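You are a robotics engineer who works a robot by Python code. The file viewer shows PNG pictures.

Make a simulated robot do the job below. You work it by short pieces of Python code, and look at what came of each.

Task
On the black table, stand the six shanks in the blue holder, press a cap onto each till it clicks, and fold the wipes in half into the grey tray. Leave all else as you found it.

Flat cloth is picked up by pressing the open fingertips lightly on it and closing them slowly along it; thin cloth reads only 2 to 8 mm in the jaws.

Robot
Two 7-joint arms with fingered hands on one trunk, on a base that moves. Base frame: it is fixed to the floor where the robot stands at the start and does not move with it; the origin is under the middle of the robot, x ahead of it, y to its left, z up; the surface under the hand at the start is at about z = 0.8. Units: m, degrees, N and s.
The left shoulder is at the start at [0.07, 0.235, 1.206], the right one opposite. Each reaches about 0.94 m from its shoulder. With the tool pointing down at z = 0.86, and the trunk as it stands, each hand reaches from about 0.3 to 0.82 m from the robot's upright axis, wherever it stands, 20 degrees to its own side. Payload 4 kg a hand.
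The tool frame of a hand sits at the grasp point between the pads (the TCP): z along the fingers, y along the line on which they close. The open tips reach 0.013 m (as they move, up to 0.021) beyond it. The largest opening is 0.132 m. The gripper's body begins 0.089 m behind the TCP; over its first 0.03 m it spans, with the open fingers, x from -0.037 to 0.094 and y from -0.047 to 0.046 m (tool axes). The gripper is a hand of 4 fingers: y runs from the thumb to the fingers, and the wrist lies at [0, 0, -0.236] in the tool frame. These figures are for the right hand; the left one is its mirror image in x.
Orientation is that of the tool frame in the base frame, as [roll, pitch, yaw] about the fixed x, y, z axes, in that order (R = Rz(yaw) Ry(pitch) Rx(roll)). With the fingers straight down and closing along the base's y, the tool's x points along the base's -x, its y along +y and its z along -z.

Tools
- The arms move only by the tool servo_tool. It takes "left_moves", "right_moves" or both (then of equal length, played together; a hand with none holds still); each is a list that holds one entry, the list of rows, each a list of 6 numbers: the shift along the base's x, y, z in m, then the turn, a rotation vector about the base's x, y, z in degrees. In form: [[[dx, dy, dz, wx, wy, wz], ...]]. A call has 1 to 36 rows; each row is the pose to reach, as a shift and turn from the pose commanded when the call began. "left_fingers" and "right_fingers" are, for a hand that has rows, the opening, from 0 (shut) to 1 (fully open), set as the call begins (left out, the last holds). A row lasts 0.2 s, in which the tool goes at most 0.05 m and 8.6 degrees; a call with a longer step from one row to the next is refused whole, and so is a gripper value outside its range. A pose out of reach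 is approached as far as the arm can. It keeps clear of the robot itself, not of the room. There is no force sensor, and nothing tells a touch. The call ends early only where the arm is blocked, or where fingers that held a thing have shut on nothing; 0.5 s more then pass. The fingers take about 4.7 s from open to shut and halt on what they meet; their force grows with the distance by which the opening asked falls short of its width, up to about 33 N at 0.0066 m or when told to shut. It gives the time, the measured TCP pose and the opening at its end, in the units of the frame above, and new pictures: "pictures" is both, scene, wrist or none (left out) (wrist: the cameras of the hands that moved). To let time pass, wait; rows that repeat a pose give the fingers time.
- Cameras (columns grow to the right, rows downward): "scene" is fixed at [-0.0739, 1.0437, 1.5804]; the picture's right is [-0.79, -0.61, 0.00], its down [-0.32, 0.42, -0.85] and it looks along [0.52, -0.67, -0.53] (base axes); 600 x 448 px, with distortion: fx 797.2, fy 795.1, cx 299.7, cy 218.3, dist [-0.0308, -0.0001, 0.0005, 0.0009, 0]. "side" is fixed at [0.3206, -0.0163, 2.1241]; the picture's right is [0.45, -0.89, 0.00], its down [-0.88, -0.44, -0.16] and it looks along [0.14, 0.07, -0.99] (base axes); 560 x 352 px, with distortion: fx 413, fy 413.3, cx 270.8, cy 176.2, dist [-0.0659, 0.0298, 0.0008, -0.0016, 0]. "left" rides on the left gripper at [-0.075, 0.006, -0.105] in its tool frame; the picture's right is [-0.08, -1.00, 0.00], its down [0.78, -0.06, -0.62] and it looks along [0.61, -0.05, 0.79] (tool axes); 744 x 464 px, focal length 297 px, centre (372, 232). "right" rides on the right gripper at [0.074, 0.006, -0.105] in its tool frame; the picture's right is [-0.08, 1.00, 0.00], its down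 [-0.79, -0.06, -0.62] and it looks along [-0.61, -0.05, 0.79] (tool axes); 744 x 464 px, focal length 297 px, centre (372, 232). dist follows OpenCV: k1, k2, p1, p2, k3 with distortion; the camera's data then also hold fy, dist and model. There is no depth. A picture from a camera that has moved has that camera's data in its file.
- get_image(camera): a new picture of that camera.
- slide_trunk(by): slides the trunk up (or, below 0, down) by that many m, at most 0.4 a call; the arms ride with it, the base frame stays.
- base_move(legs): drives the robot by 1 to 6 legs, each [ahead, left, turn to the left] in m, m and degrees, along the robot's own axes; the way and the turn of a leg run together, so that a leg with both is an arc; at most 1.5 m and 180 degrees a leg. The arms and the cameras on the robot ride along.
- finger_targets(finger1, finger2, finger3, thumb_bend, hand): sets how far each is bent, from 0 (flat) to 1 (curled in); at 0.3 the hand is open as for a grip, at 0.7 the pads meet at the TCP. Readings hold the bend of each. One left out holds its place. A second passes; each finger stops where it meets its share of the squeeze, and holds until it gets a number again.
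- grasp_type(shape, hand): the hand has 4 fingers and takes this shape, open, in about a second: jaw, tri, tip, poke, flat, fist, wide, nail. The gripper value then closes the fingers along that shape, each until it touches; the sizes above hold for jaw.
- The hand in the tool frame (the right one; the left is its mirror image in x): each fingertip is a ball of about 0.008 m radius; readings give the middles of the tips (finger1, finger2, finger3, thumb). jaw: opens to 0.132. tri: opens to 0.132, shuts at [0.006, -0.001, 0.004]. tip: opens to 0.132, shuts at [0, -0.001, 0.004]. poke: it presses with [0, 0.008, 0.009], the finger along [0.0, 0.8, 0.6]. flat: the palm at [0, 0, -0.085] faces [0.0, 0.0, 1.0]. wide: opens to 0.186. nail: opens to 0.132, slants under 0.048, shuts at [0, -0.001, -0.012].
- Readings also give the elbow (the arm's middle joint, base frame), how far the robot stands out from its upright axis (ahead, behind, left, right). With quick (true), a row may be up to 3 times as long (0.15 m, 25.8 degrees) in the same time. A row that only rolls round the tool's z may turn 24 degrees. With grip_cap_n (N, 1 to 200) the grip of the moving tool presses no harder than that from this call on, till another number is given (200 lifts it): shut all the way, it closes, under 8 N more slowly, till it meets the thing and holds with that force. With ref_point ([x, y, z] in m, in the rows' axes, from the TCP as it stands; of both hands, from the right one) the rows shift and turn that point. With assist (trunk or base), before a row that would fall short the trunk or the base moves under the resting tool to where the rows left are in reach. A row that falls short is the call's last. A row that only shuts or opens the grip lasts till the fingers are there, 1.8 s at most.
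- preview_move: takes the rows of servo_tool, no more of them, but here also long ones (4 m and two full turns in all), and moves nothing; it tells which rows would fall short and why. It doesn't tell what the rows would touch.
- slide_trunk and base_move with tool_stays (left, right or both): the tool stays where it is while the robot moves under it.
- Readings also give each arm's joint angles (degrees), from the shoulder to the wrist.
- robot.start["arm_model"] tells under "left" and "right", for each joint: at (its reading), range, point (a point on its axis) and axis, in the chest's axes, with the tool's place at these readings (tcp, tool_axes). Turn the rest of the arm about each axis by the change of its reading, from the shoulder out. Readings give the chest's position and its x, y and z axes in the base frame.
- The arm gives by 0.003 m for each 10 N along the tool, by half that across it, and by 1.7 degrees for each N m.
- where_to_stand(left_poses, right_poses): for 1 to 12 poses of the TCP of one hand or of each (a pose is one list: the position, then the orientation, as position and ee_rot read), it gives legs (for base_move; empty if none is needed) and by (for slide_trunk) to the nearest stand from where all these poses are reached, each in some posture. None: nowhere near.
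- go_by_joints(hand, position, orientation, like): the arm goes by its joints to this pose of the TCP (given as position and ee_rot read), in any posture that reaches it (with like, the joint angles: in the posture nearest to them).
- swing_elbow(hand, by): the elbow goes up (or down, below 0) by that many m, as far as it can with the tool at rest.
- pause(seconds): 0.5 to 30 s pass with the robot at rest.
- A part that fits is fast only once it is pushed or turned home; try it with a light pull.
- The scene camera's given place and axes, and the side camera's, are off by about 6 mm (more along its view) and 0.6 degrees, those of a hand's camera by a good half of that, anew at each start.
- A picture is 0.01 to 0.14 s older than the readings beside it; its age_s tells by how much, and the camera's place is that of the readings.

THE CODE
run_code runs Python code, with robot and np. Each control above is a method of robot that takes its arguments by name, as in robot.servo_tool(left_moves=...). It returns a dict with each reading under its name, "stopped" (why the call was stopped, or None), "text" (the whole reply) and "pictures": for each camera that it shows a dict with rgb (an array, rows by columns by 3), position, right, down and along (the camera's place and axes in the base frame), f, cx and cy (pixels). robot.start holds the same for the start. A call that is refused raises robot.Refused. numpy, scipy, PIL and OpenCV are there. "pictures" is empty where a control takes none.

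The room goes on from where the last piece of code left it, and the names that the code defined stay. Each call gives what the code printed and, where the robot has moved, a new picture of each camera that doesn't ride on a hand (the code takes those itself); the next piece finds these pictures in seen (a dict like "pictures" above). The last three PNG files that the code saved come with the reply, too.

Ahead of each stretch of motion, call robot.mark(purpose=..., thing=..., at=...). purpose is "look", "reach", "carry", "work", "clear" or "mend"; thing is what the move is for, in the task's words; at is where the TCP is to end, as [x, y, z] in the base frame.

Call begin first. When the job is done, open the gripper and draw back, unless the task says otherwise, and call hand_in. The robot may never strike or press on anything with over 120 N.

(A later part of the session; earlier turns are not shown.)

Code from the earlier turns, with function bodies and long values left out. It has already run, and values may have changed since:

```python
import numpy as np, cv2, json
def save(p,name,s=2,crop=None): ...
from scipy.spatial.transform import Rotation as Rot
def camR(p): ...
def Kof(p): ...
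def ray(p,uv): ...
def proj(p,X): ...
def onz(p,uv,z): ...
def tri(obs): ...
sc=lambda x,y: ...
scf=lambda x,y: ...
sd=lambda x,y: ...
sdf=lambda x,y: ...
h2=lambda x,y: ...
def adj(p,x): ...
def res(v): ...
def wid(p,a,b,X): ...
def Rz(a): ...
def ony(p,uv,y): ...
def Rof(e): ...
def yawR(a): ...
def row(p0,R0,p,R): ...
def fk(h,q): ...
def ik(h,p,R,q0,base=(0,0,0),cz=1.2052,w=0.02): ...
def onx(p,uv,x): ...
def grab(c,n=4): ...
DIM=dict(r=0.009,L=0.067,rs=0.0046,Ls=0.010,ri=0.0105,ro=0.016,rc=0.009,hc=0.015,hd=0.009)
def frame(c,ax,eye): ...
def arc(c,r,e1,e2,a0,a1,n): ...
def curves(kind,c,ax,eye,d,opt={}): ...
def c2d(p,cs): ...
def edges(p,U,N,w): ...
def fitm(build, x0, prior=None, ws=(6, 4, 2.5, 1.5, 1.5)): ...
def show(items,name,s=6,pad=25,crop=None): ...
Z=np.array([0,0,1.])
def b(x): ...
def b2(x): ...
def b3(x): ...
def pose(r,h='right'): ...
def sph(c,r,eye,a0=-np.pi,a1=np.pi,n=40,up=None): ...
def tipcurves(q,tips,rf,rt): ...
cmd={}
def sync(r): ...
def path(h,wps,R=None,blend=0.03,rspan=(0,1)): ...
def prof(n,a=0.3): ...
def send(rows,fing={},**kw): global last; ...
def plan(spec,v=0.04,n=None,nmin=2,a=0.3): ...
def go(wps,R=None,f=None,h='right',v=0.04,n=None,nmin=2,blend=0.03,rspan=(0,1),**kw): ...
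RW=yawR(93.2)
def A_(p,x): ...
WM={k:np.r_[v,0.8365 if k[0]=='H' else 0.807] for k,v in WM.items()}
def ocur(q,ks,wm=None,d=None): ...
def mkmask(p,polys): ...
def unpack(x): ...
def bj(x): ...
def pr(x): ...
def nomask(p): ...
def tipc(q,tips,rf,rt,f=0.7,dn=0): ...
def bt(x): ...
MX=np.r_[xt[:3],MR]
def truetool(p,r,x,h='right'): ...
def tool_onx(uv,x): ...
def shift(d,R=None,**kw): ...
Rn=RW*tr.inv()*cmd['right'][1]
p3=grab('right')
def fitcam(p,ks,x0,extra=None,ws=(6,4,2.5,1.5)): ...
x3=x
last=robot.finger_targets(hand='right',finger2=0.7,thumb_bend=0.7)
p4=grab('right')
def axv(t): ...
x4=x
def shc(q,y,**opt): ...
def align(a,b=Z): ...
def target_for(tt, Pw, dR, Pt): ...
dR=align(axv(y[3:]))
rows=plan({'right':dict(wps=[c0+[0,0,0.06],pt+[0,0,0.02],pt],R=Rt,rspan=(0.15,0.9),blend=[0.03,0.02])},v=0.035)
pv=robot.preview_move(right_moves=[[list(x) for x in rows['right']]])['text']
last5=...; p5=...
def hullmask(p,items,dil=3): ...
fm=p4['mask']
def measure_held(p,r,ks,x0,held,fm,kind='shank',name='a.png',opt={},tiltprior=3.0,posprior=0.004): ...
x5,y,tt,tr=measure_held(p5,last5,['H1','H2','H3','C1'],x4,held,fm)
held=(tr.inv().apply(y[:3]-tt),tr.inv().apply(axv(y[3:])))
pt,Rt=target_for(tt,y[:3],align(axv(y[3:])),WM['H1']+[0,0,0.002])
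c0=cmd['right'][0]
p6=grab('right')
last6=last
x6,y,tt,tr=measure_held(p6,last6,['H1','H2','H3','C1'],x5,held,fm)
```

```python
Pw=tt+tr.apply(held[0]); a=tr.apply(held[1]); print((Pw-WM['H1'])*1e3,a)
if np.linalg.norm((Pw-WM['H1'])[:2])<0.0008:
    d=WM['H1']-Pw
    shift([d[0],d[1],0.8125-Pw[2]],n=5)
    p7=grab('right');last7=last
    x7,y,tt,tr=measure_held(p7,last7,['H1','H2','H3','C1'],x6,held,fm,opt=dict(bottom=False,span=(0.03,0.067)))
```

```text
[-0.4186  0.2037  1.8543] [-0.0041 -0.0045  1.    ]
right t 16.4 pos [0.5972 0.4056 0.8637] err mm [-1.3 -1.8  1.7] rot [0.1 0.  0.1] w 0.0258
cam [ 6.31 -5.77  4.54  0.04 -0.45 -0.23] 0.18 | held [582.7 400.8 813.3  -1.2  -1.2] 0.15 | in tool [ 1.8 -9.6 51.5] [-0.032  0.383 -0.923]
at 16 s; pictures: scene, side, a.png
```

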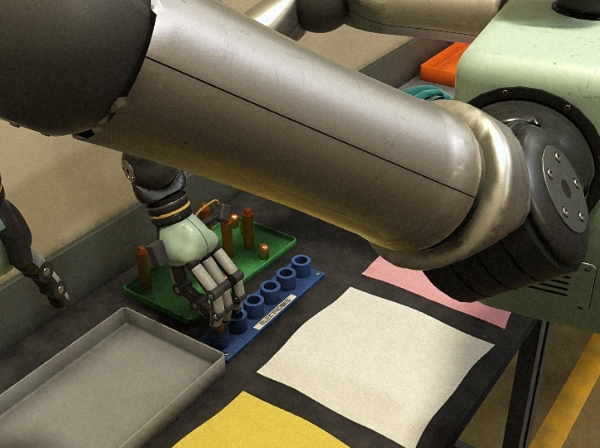

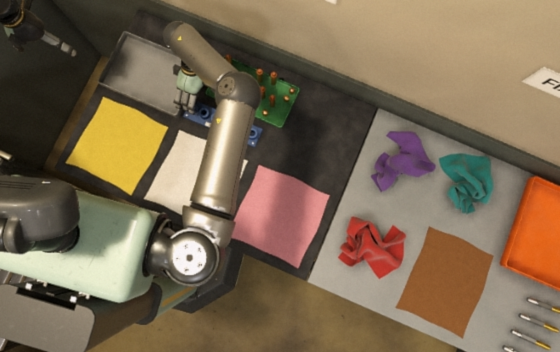

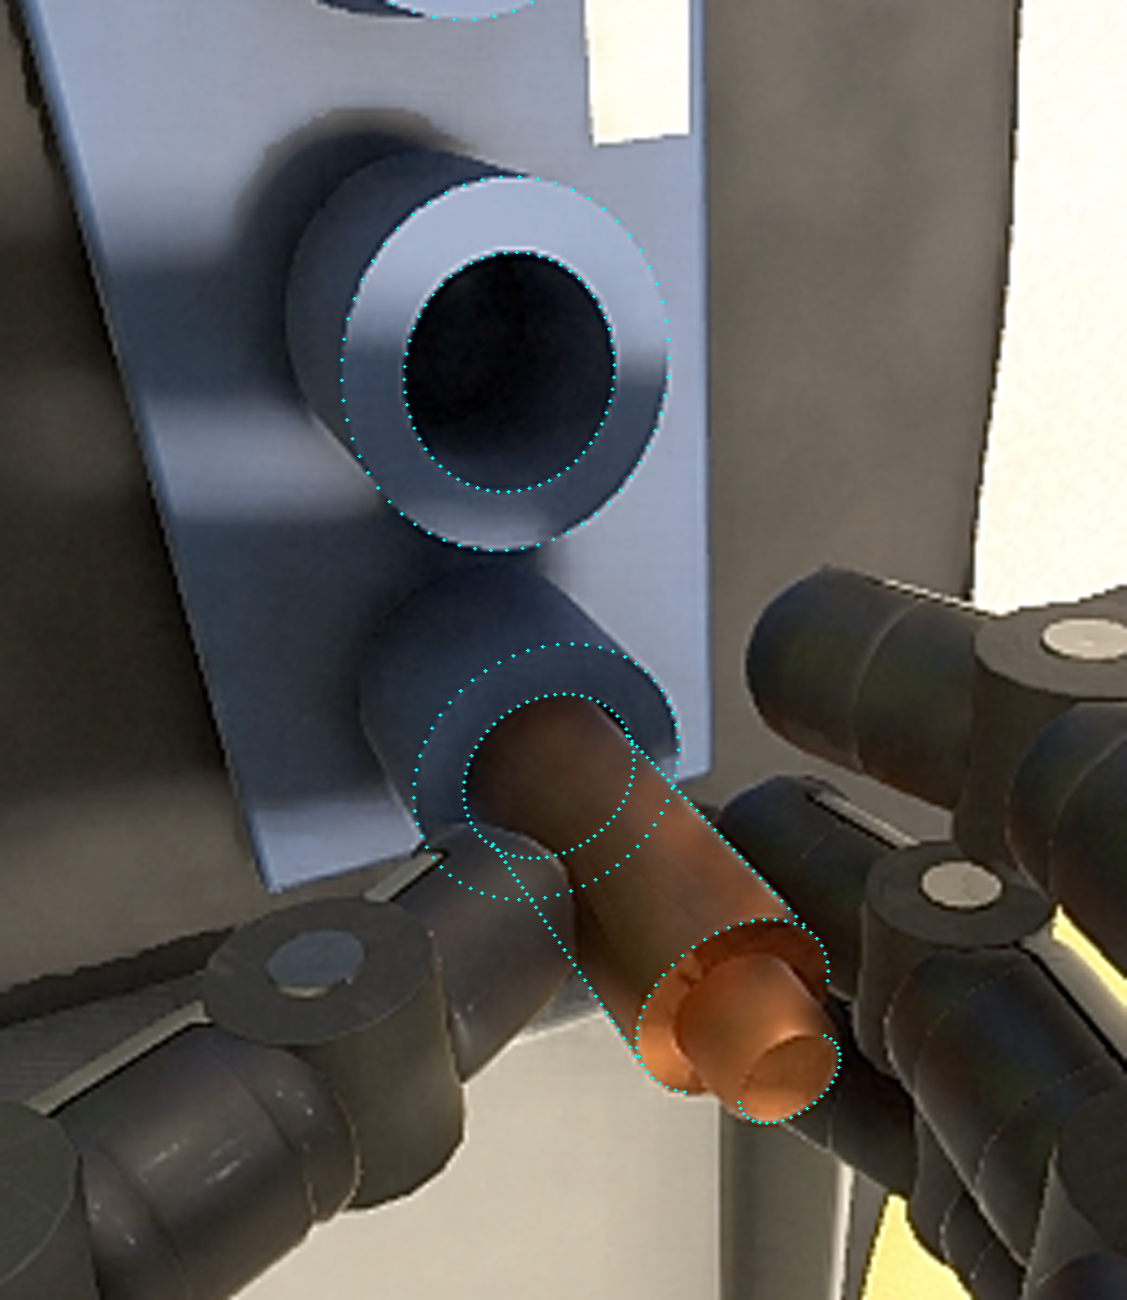

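```python
robot.mark(purpose='clear',thing='shank',at=list(cmd['right'][0]+[-0.008,0,0.05]))
send({'right':[[0,0,-0.003,0,0,0]]*2+[[-0.001,0,-0.003,0,0,0],[-0.002,0,-0.003,0,0,0],[-0.003,0,-0.003,0,0,0],[-0.005,0,-0.003,0,0,0],[-0.007,0,-0.003,0,0,0]]},{'right':0.32})
print(last['right_fingertips'])
p8=grab('right');save(p8,'a.png',4,(230,100,530,330))
```

```text
right t 18.3 pos [0.5904 0.4063 0.8604] err mm [-1.1 -1.1  1.4] rot [ 0.1 -0.1  0.2] w 0.0479
[[0.023, 0.0375, 0.0046], [-0.0002, 0.0299, 0.0061], [-0.0227, 0.0383, 0.0045], [-0.0008, -0.0299, 0.0031]]
at 18 s; pictures: scene, side, a.png
```

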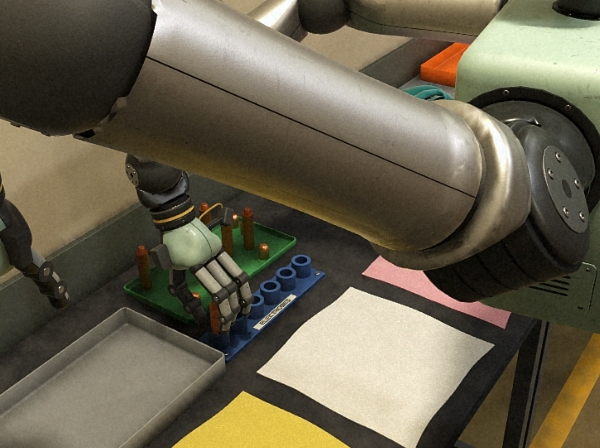

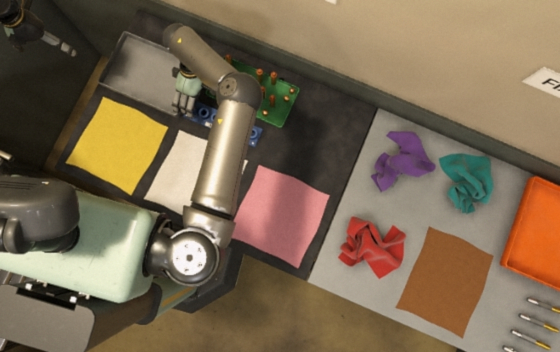

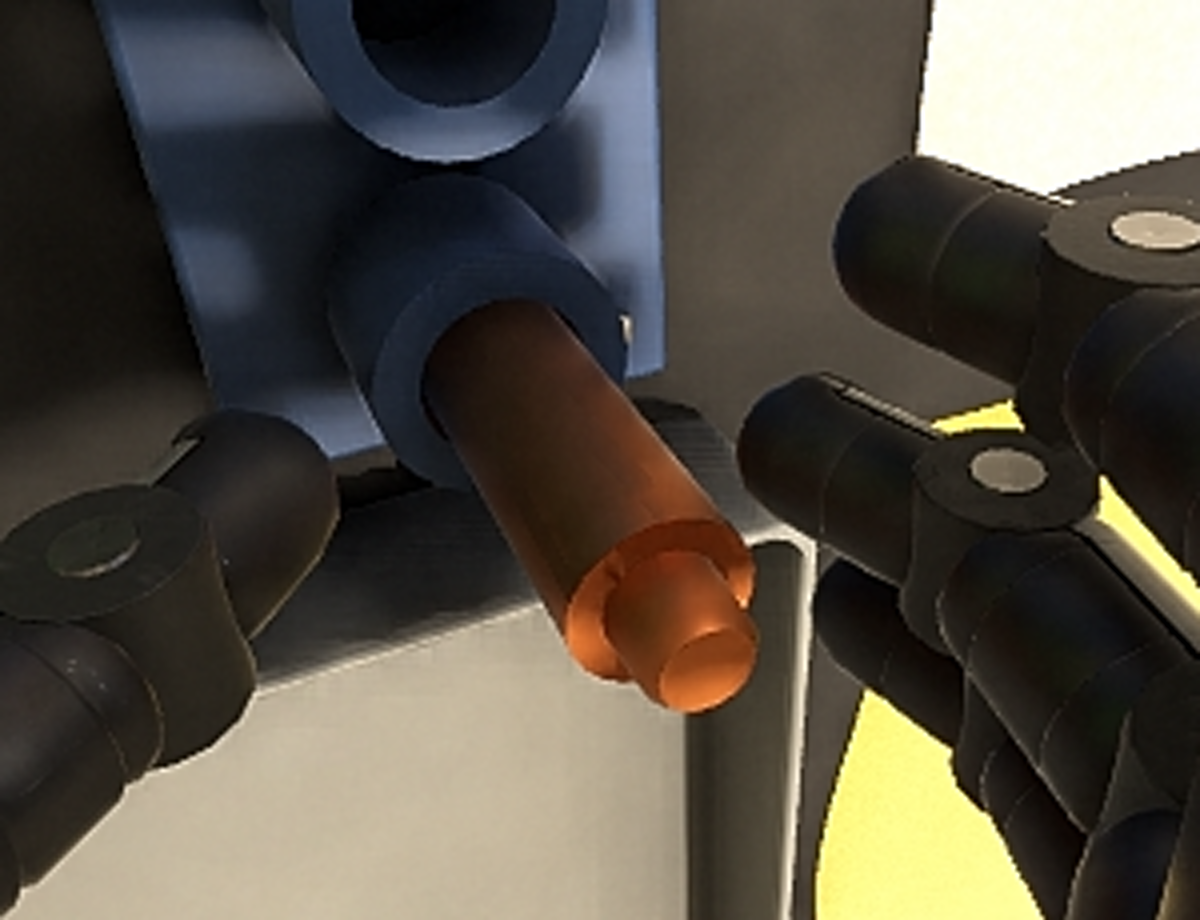

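```python
p8['mask']=p3['mask']
q=A_(p8,x7)
x8,e=fitcam(p8,['H2','C1'],x7);q=A_(p8,x8)
y,e=fitm(lambda y:shc(q,y,bottom=False,span=(0.03,0.067)),np.r_[WM['H1'][:2],0.81,0,0],prior=lambda y:np.r_[(y[:2]-WM['H1'][:2])/0.0007,y[3:]/1.5]);print('standing',y*[1e3,1e3,1e3,1,1],e)
OFF=np.array([0.0067,0.0051,-0.0018])
def grasp_pt(k,z,R=RW): return np.r_[WM[k][:2],z]+R.apply([0,0.001,0])
g=grasp_pt('S1',0.864); c0=cmd['right'][0]
robot.mark(purpose='reach',thing='shank',at=list(g))
go([c0+[0,0,0.068],np.r_[(g+OFF)[:2],0.928],g+OFF],R=Rn,f=0.3,rspan=(0.12,0.75),blend=0.025,v=0.035)
print(last['right_fingertips'])
p9=grab('right');last9=last;p9['mask']=p3['mask']
ks=['S1','C1','C2','C3','H2','H3']
x9,e=fitcam(p9,ks,x3);print(x9*[1e3,1e3,1e3,1,1,1],e)
tt,tr=truetool(p9,last9,x9);print(tt,np.degrees((tr*RW.inv()).as_rotvec()),'shank in tool',tr.inv().apply(WM['S1']+[0,0,0.055]-tt))
show(ocur(A_(p9,x9),ks),'a.png',crop=(0,0,744,464))
```

```text
standing [582.1651 400.4855 812.5114  -1.5408  -0.5937] 0.13373848366992871
right t 21.1 pos [0.7783 0.3705 0.8638] err mm [-1.6 -1.4  1.6] rot [-0.   0.2  0.2] w 0.0398
[[0.0233, 0.026, 0.005], [-0.0001, 0.028, 0.0049], [-0.0228, 0.0271, 0.0053], [-0.0001, -0.0289, 0.0029]]
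[ 6.8212 -5.4409  3.9229 -0.0036 -0.2043 -0.3531] 0.25527530647727875
[0.7736 0.3673 0.8637] [ 0.1128 -0.1532 -0.0122] shank in tool [ 0.0005 -0.0006  0.0018]
at 21 s; pictures: scene, side, a.png
```

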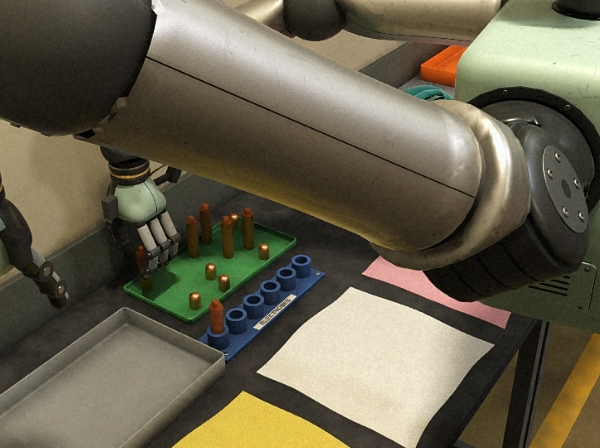

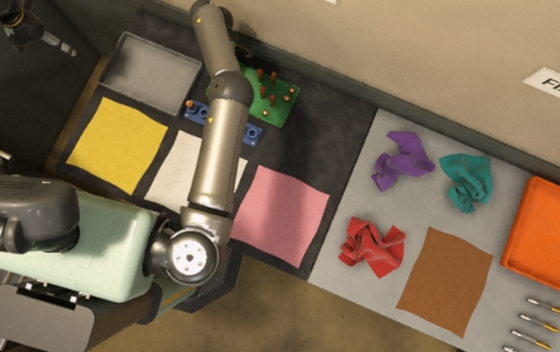

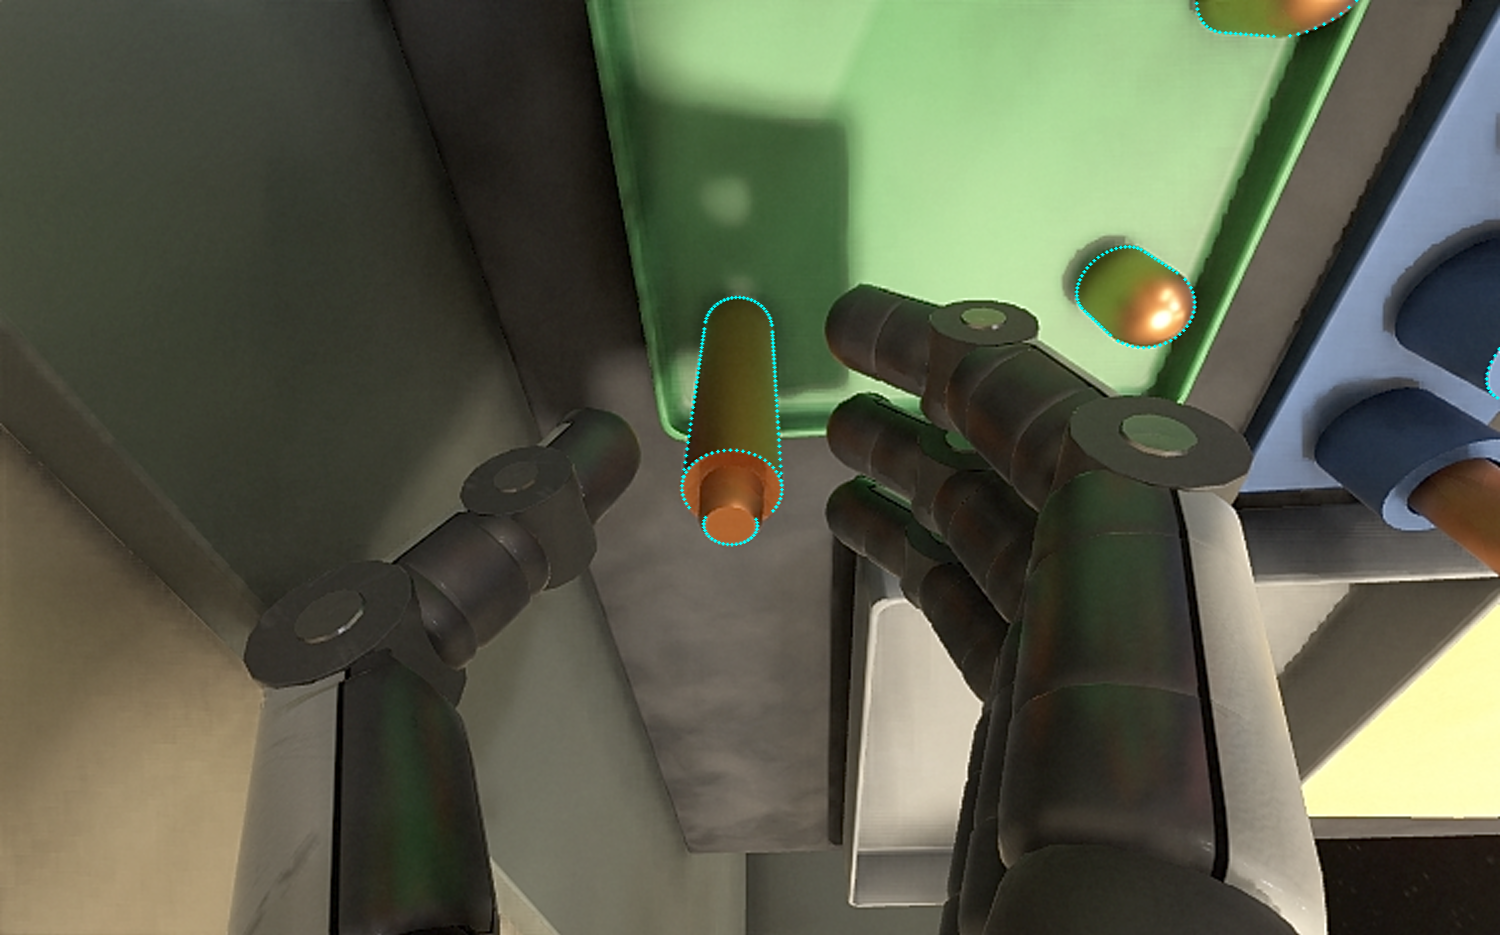

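```python
send({'right':[[0,0,0,0,0,0]]},{'right':0.10},grip_cap_n=15)
print(last['right_fingertips'],last['right_bend'])
p10=grab('right');last10=last;save(p10,'a.png',4,(230,100,530,330))
```

```text
right t 22.8 pos [0.7781 0.3705 0.8636] err mm [-1.8 -1.4  1.4] rot [-0.   0.3  0.1] w 0.0146
[[0.0231, 0.007, 0.002], [-0.0005, 0.0191, 0.0057], [-0.0225, 0.0071, 0.0023], [0.0005, -0.0135, 0.0007]] [0.71, 0.63, 0.71, 0.66]
at 23 s; pictures: scene, side, a.png
```

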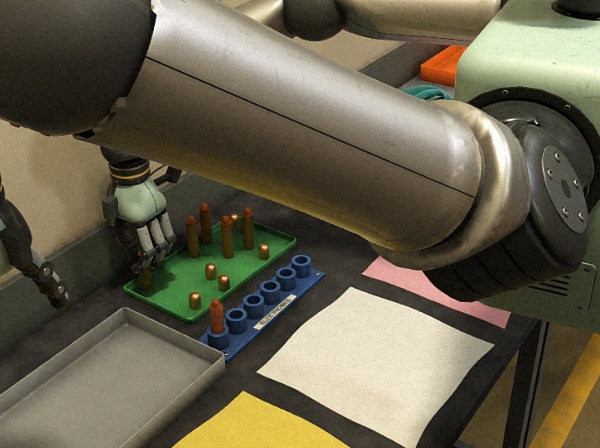

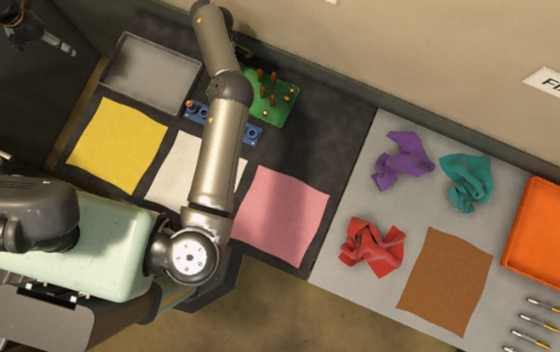

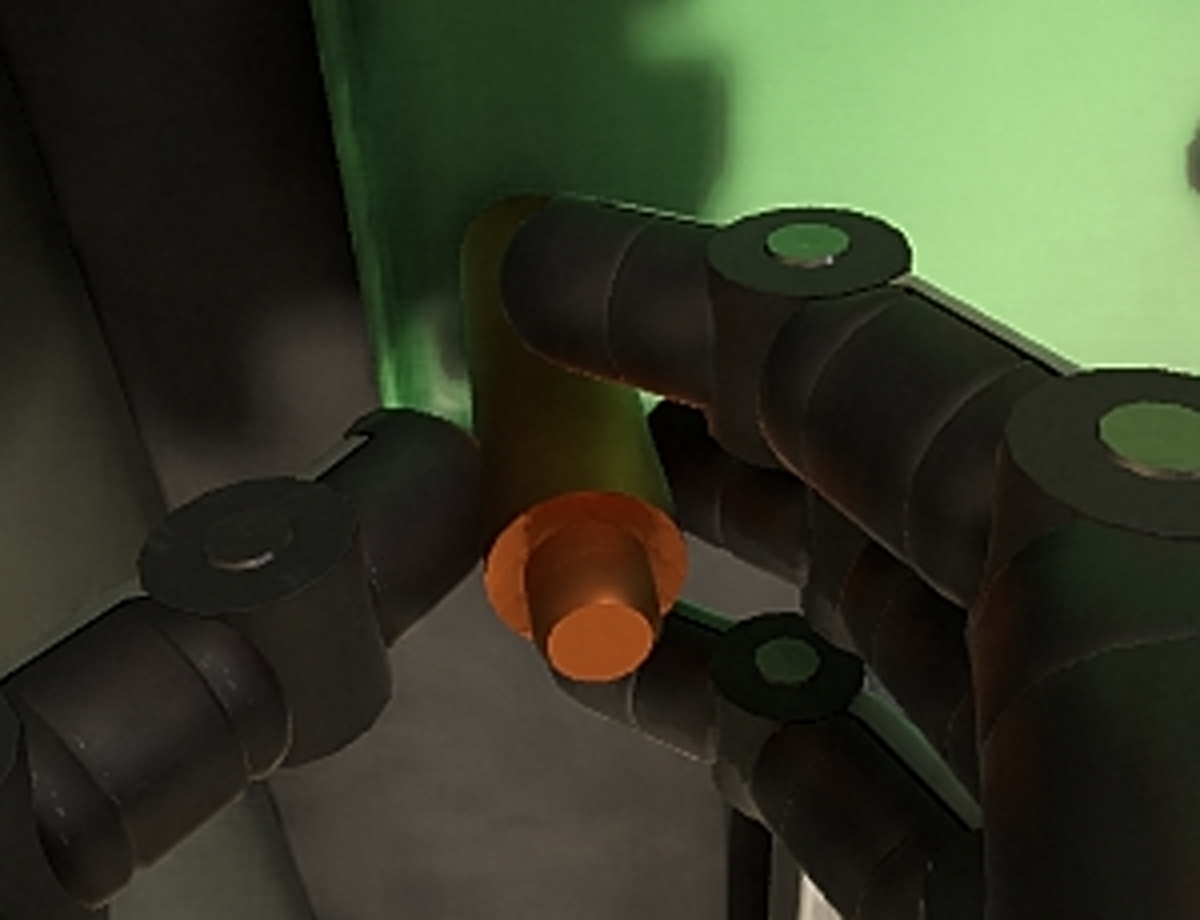

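```python
def fmask(p,r,h='right'):
    tp,tR=pose(r,h);q=adj(p,MX);m=np.zeros(p['rgb'].shape[:2],np.uint8)
    for i,t in enumerate(np.array(r[h+'_fingertips'])):
        sg=1 if i<3 else -1; yy=abs(t[1])
        if i<3: j3=t+[0,0.0125+0.2*(0.029-yy),-0.0195+0.15*(0.029-yy)]; j2=np.array([t[0],0.049-0.45*(0.029-yy),-0.046])
        else: j3=t+[0,-0.008-0.2*(0.031-yy),-0.0205]; j2=np.array([0,-0.0537+0.5*(0.031-yy),-0.0467])
        kn=np.array([t[0],sg*0.035,-0.085])
        for (a,ra),(b,rb) in [((t,0.0097),(j3,0.0125)),((j3,0.0125),(j2,0.016)),((j2,0.016),(kn,0.016))]:
            U=np.vstack([proj(q,sph(tp+tR.apply(c),rr,q['position'],up=np.array([1,.3,.1]))) for c,rr in((a,ra),(b,rb))])
            cv2.fillConvexPoly(m,cv2.convexHull(np.round(np.clip(U,-2000,2000)).astype(np.int32)),1)
    return m>0
fm=fmask(p10,last10)
held=(tr.inv().apply(WM['S1']-tt),Rot.from_euler('x',4,degrees=True).apply([0,0,-1]))
x10,y,tt,tr=measure_held(p10,last10,['C1','C2','H2'],x9,held,fm)
a=p10['rgb'].copy();a[fm]=a[fm]//2+np.array([0,0,100],np.uint8);save(a,'b.png',2)
```

```text
cam [ 7.05 -5.33  3.47 -0.   -0.05 -0.35] 0.3 | held [776.6 366.2 809.6   0.9  -6.5] 0.13 | in tool [ 1.2 -2.9 54.3] [ 0.008  0.11  -0.994]
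at 23 s; pictures: a.png, b.png
```

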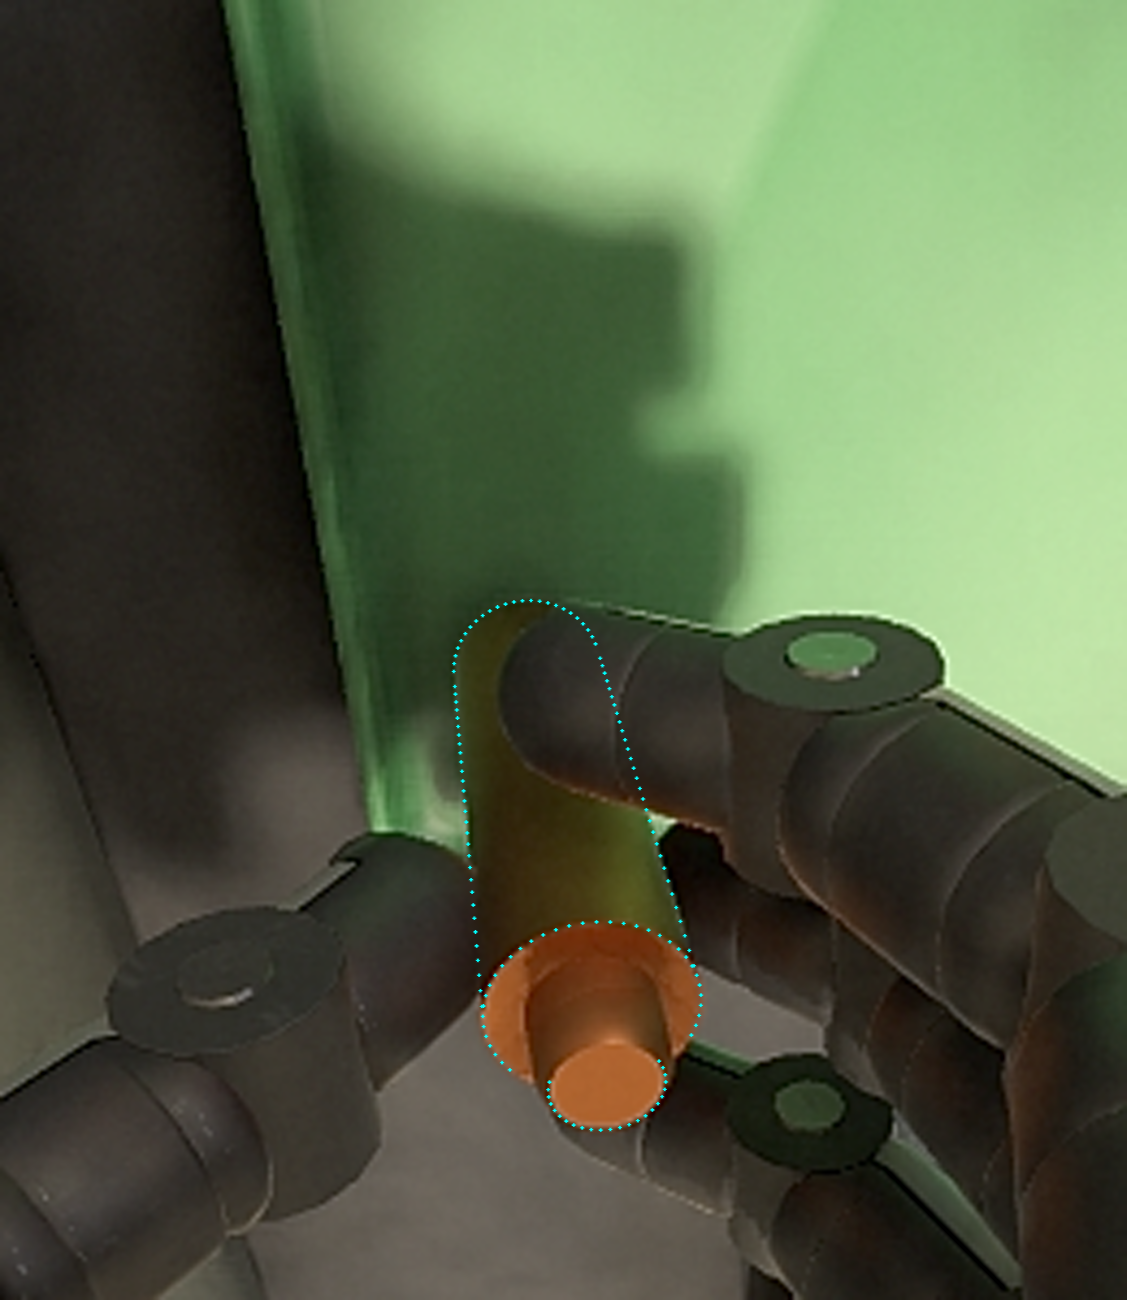

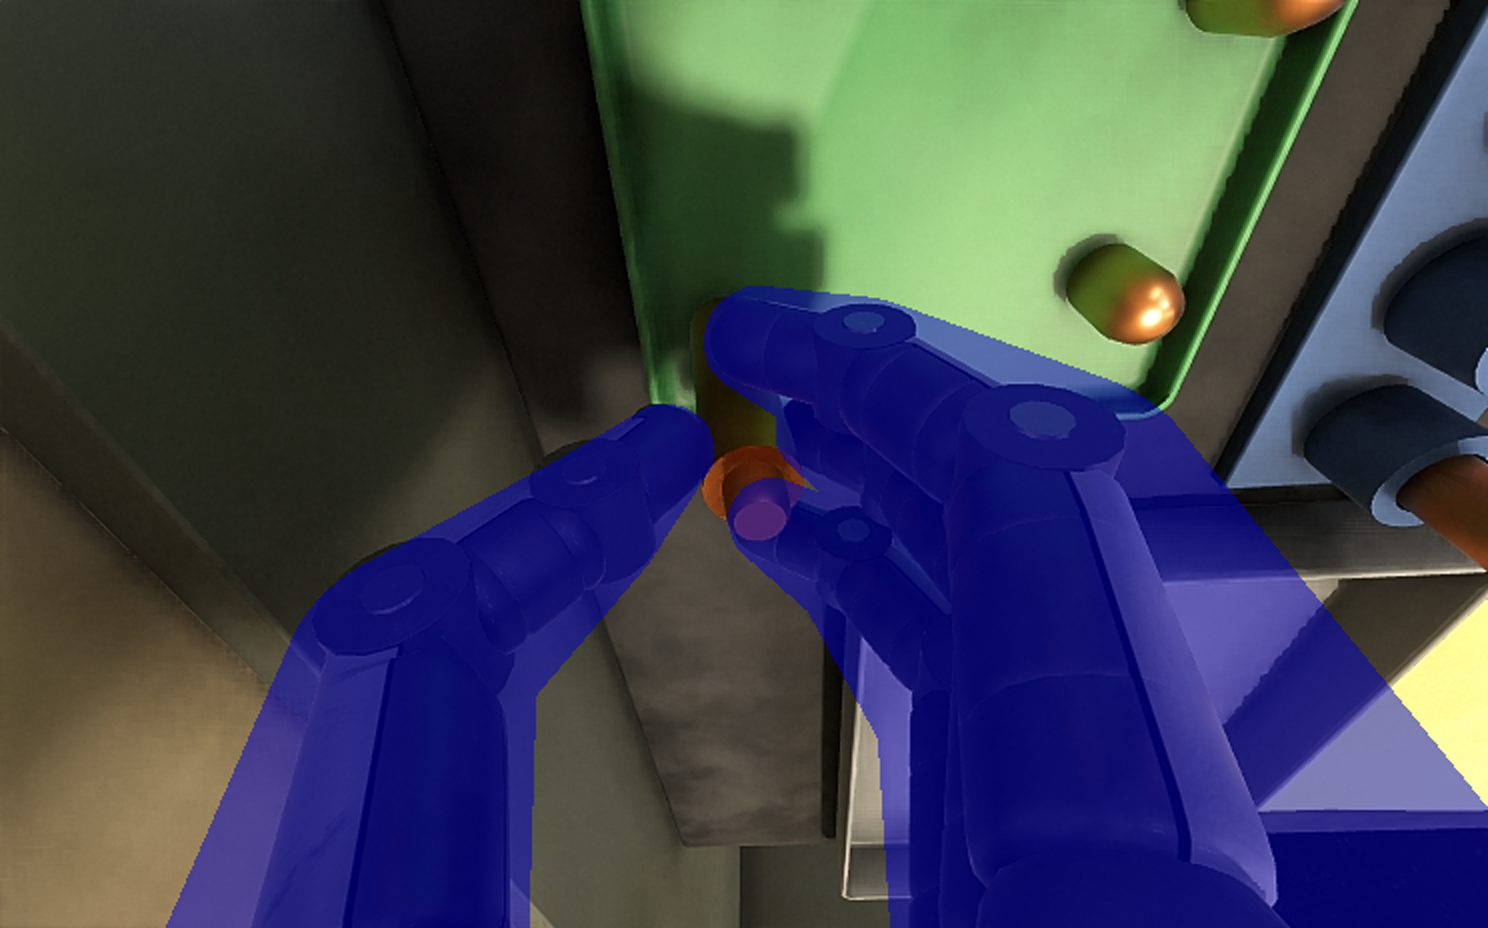

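```python
def fmask(p,r,h='right',which=(0,1,2,3)):
    tp,tR=pose(r,h);q=adj(p,MX);m=np.zeros(p['rgb'].shape[:2],np.uint8)
    for i,t in enumerate(np.array(r[h+'_fingertips'])):
        if i not in which: continue
        sg=1 if i<3 else -1; yy=abs(t[1])
        if i<3: j3=t+[0,0.0125+0.2*(0.029-yy),-0.0195+0.15*(0.029-yy)]; j2=np.array([t[0],0.049-0.45*(0.029-yy),-0.046])
        else: j3=t+[0,-0.008-0.2*(0.031-yy),-0.0205]; j2=np.array([0,-0.0537+0.5*(0.031-yy),-0.0467])
        kn=np.array([t[0],sg*0.03,-0.085])
        for (a,ra),(b,rb) in [((t,0.0095),(j3,0.0125)),((j3,0.0125),(j2,0.014)),((j2,0.014),(kn,0.012))]:
            U=np.vstack([proj(q,sph(tp+tR.apply(c),rr,q['position'],up=np.array([1,.3,.1]))) for c,rr in((a,ra),(b,rb))])
            cv2.fillConvexPoly(m,cv2.convexHull(np.round(np.clip(U,-2000,2000)).astype(np.int32)),1)
    return m>0
def inhand(y,tt,tr): return (tr.inv().apply(y[:3]-tt),tr.inv().apply(axv(y[3:])))
held=inhand(y,tt,tr)
dR=Rz(17)*align(axv(y[3:]))
pt,Rt=target_for(tt,y[:3],dR,WM['H2']+[0,0,0.012]); c0=cmd['right'][0]
robot.mark(purpose='carry',thing='shank',at=list(pt-[0,0,0.038]))
go([c0+[-0.003,0,0.062],pt+[0,0,0.022],pt],R=Rt,rspan=(0.15,0.85),blend=[0.03,0.02],v=0.035)
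p11=grab('right');last11=last;fm=fmask(p11,last,which=(0,3))
x11,y,tt,tr=measure_held(p11,last,['H2','H3','H4','C1','C2'],x5,held,fm); print(WM['H2'],last['right_fingertips'])
```

```text
right t 25.2 pos [0.591  0.3651 0.9028] err mm [-1.5 -2.3  1.4] rot [-0.2  0.1 -0.2] w 0.0146
cam [ 6.58 -5.63  4.2   0.36 -0.38 -0.25] 0.14 | held [585.7 355.7 846.1  -5.2  -0.8] 0.16 | in tool [ 4.5 -3.1 57.4] [-0.087  0.092 -0.992]
[0.5838 0.3601 0.8368] [[0.0226, 0.0146, 0.0045], [0.0006, 0.0148, 0.0046], [-0.023, 0.0139, 0.0052], [0.0003, -0.0169, 0.0034]]
at 25 s; pictures: scene, side, a.png
```

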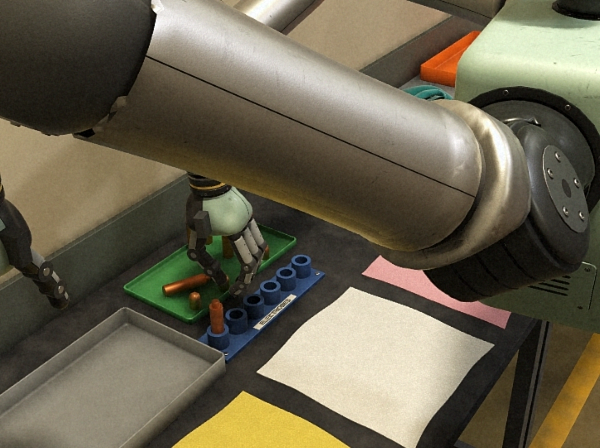

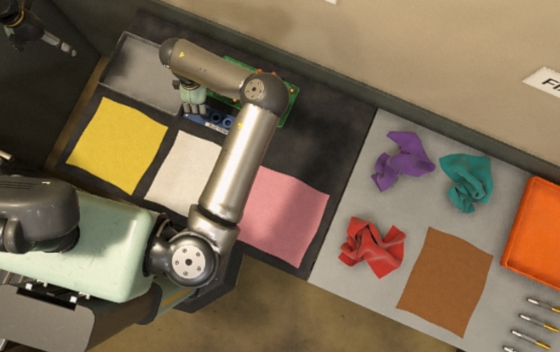

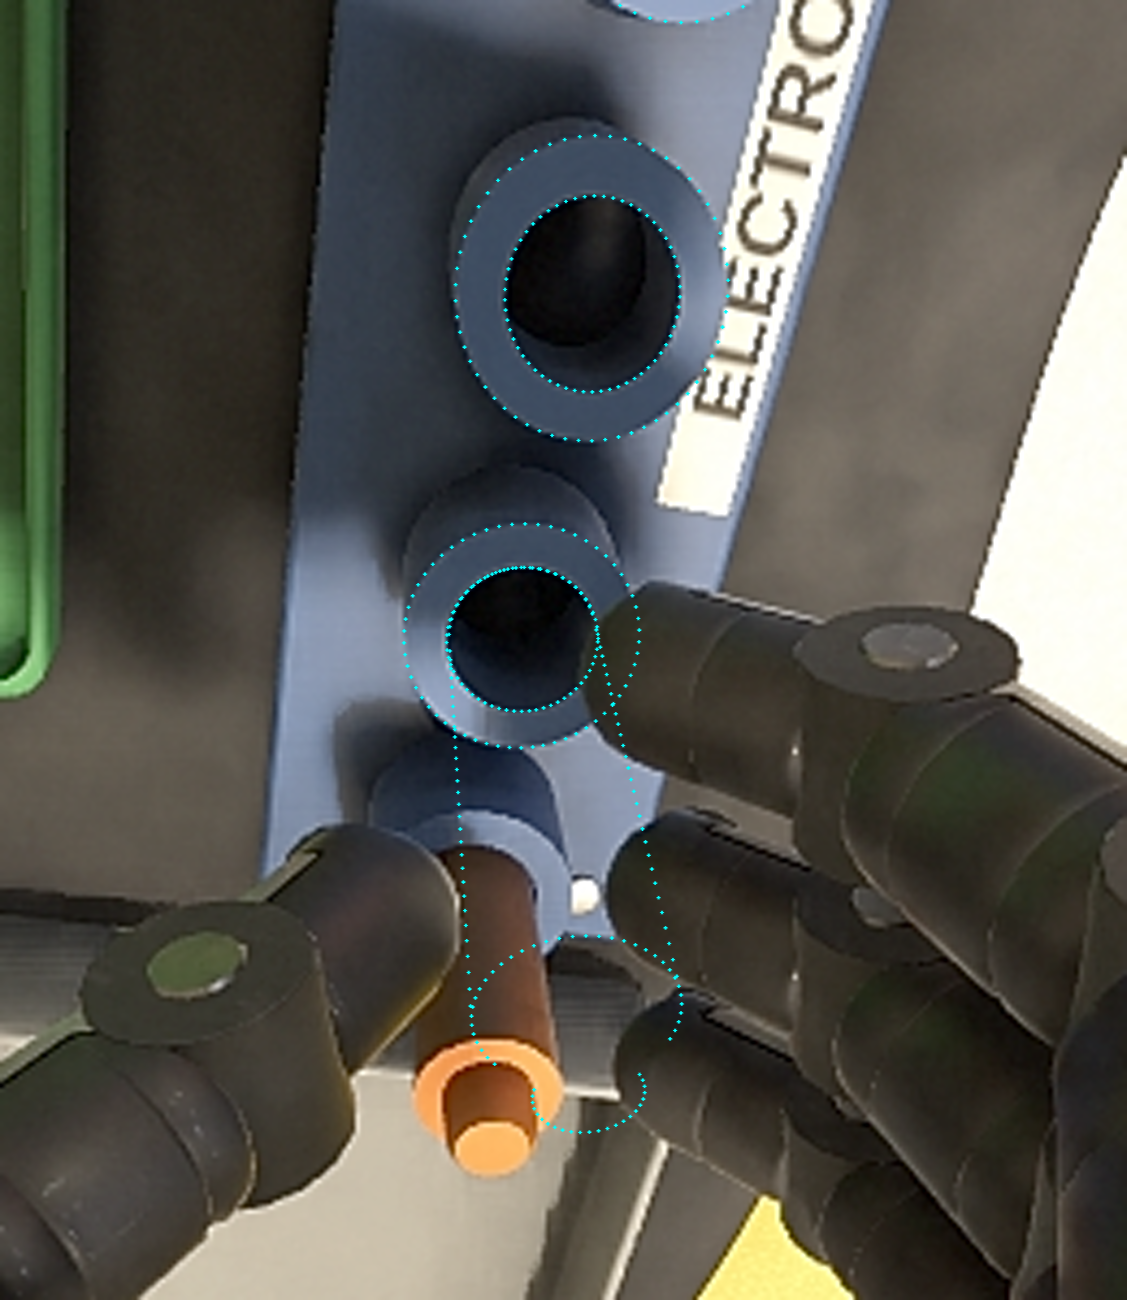

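```python
save(p11,'a.png'); ps=grab('scene'); save(ps,'b.png',6,(110,180,340,370))
```

```text
at 25 s; pictures: a.png, b.png
```

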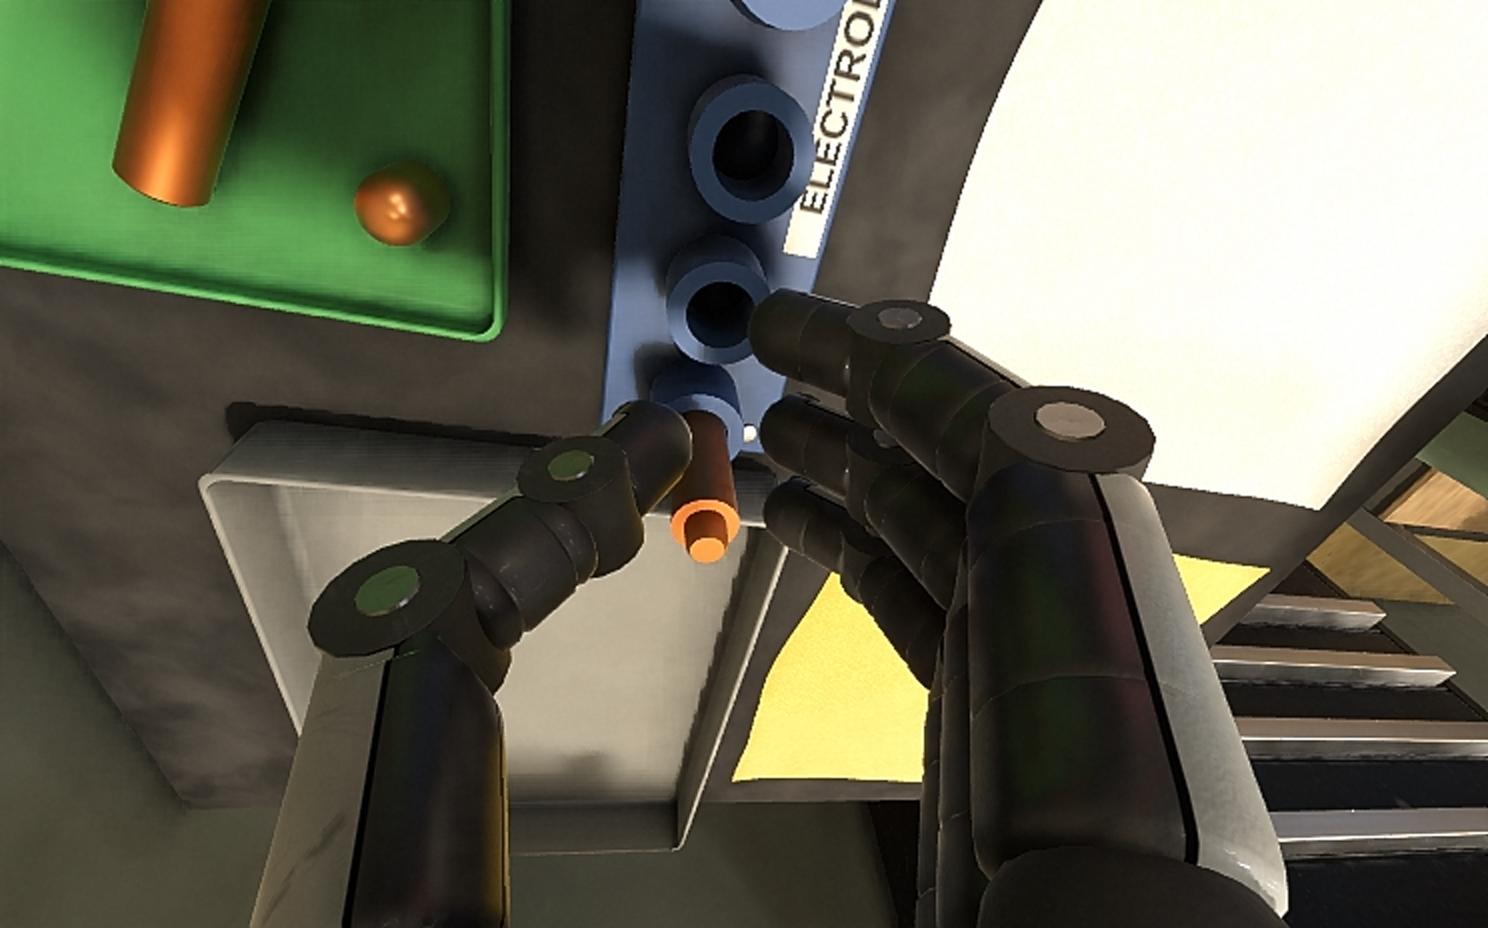

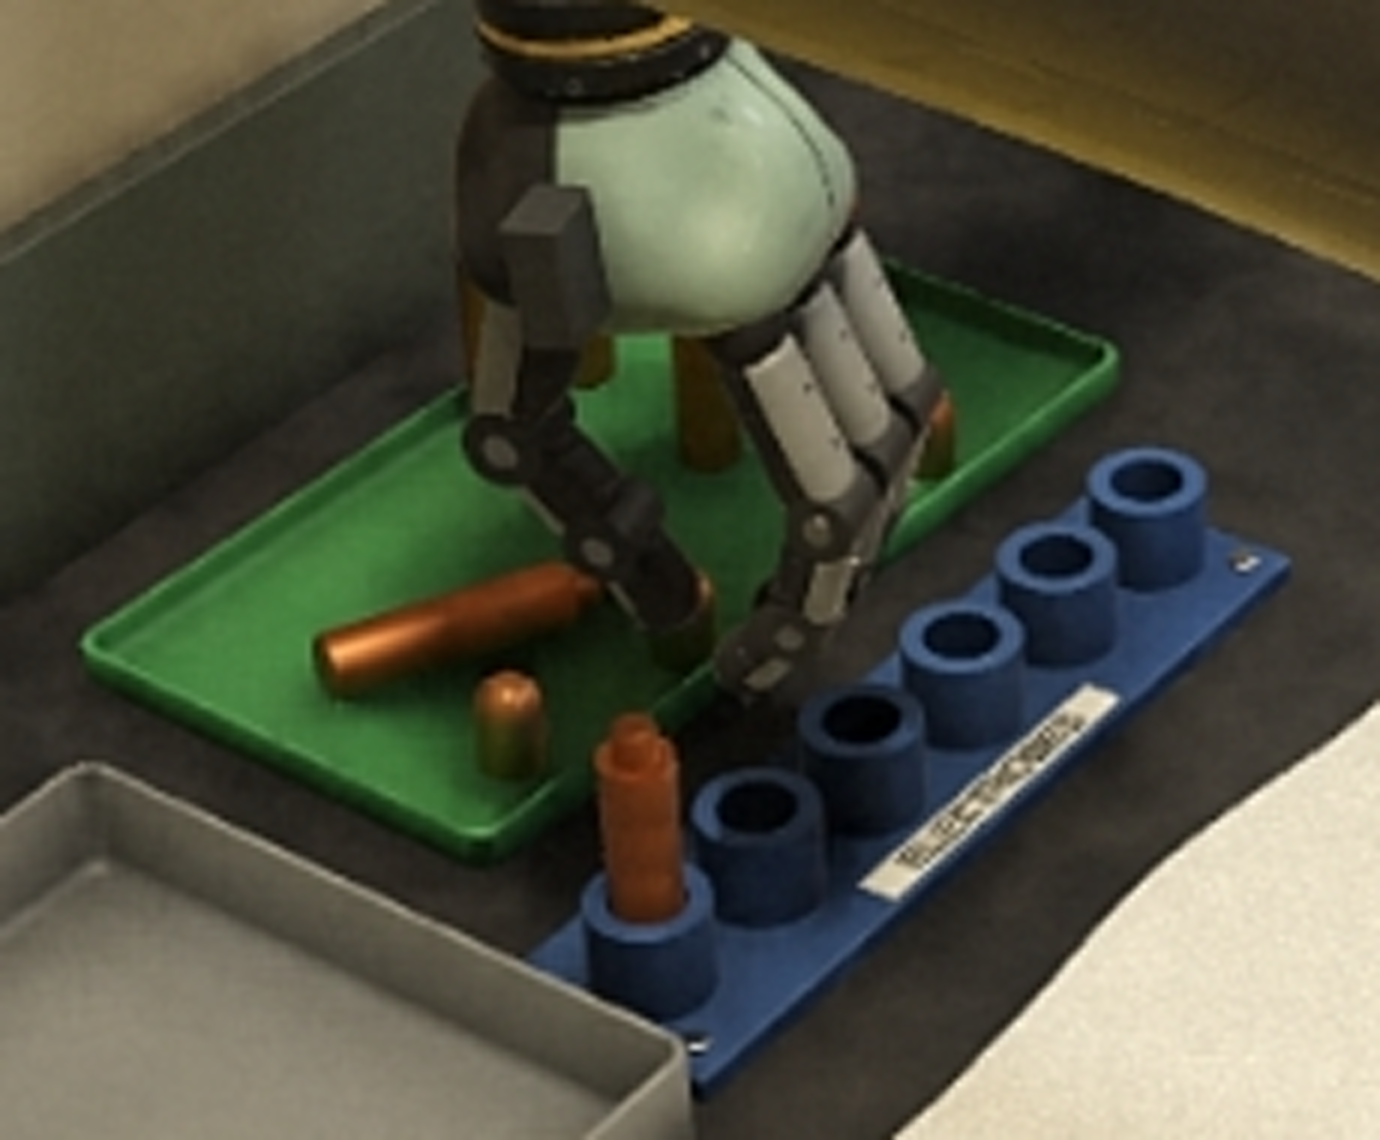

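```python
def fitlying(ps,y0,ws=(6,4,2.5,1.5),z=0.807+0.00935):
    def b(y):
        ax=np.array([np.cos(y[2]),np.sin(y[2]),0]); return [(q,curves('shank',np.r_[y[:2],z],ax,q['position'],DIM,dict(top=t,bottom=True))) for q,t in ps]
    y,e=fitm(b,y0,ws=ws); return y,e,b(y)
q=A_(p11,x11);q['mask']=fm
f0=onz(q,h2(165,178),0.8165); f1=onz(q,h2(207,0),0.8165); print(f0,f1)
yl,e,it=fitlying([(q,False)],np.r_[f0[:2],np.arctan2(*(f1-f0)[[1,0]])]);print(yl,np.degrees(yl[2]),e)
g=grasp_pt('S6',0.864)
robot.mark(purpose='reach',thing='shank',at=list(g))
last=robot.grasp_type(shape='tip',hand='right');print(last['right_fingertips'],last['right_bend'])
c0=cmd['right'][0]
go([c0+[0.01,-0.02,0.035],np.r_[(g+OFF)[:2],0.935],g+OFF+[0,0,0.04]],R=Rn,f=0.3,rspan=(0.05,0.75),blend=0.025,n=16)
print(last['right_fingertips'],last['right_bend'])
p12=grab('right');last12=last;save(p12,'a.png')
```

```text
[0.7324 0.3634 0.8165] [0.7142 0.32   0.8165]
[ 0.7331  0.3647 -1.989 ] -113.95942036770272 0.18917848767022546
[[0.023, 0.0925, -0.0047], [0.0002, 0.0713, 0.006], [-0.0229, 0.0928, -0.0053], [-0.0005, -0.0698, 0.0062]] [0.12, 0.31, 0.12, 0.32]
right t 30.3 pos [0.7211 0.1803 0.9037] err mm [-1.3 -1.4  1.5] rot [0.1 0.1 0.2] w 0.0398
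[[0.0234, 0.0986, -0.0088], [0.0007, 0.0267, 0.0053], [-0.0227, 0.0998, -0.0099], [0.0002, -0.0292, 0.003]] [0.03, 0.58, 0.03, 0.58]
at 30 s; pictures: scene, side, a.png
```

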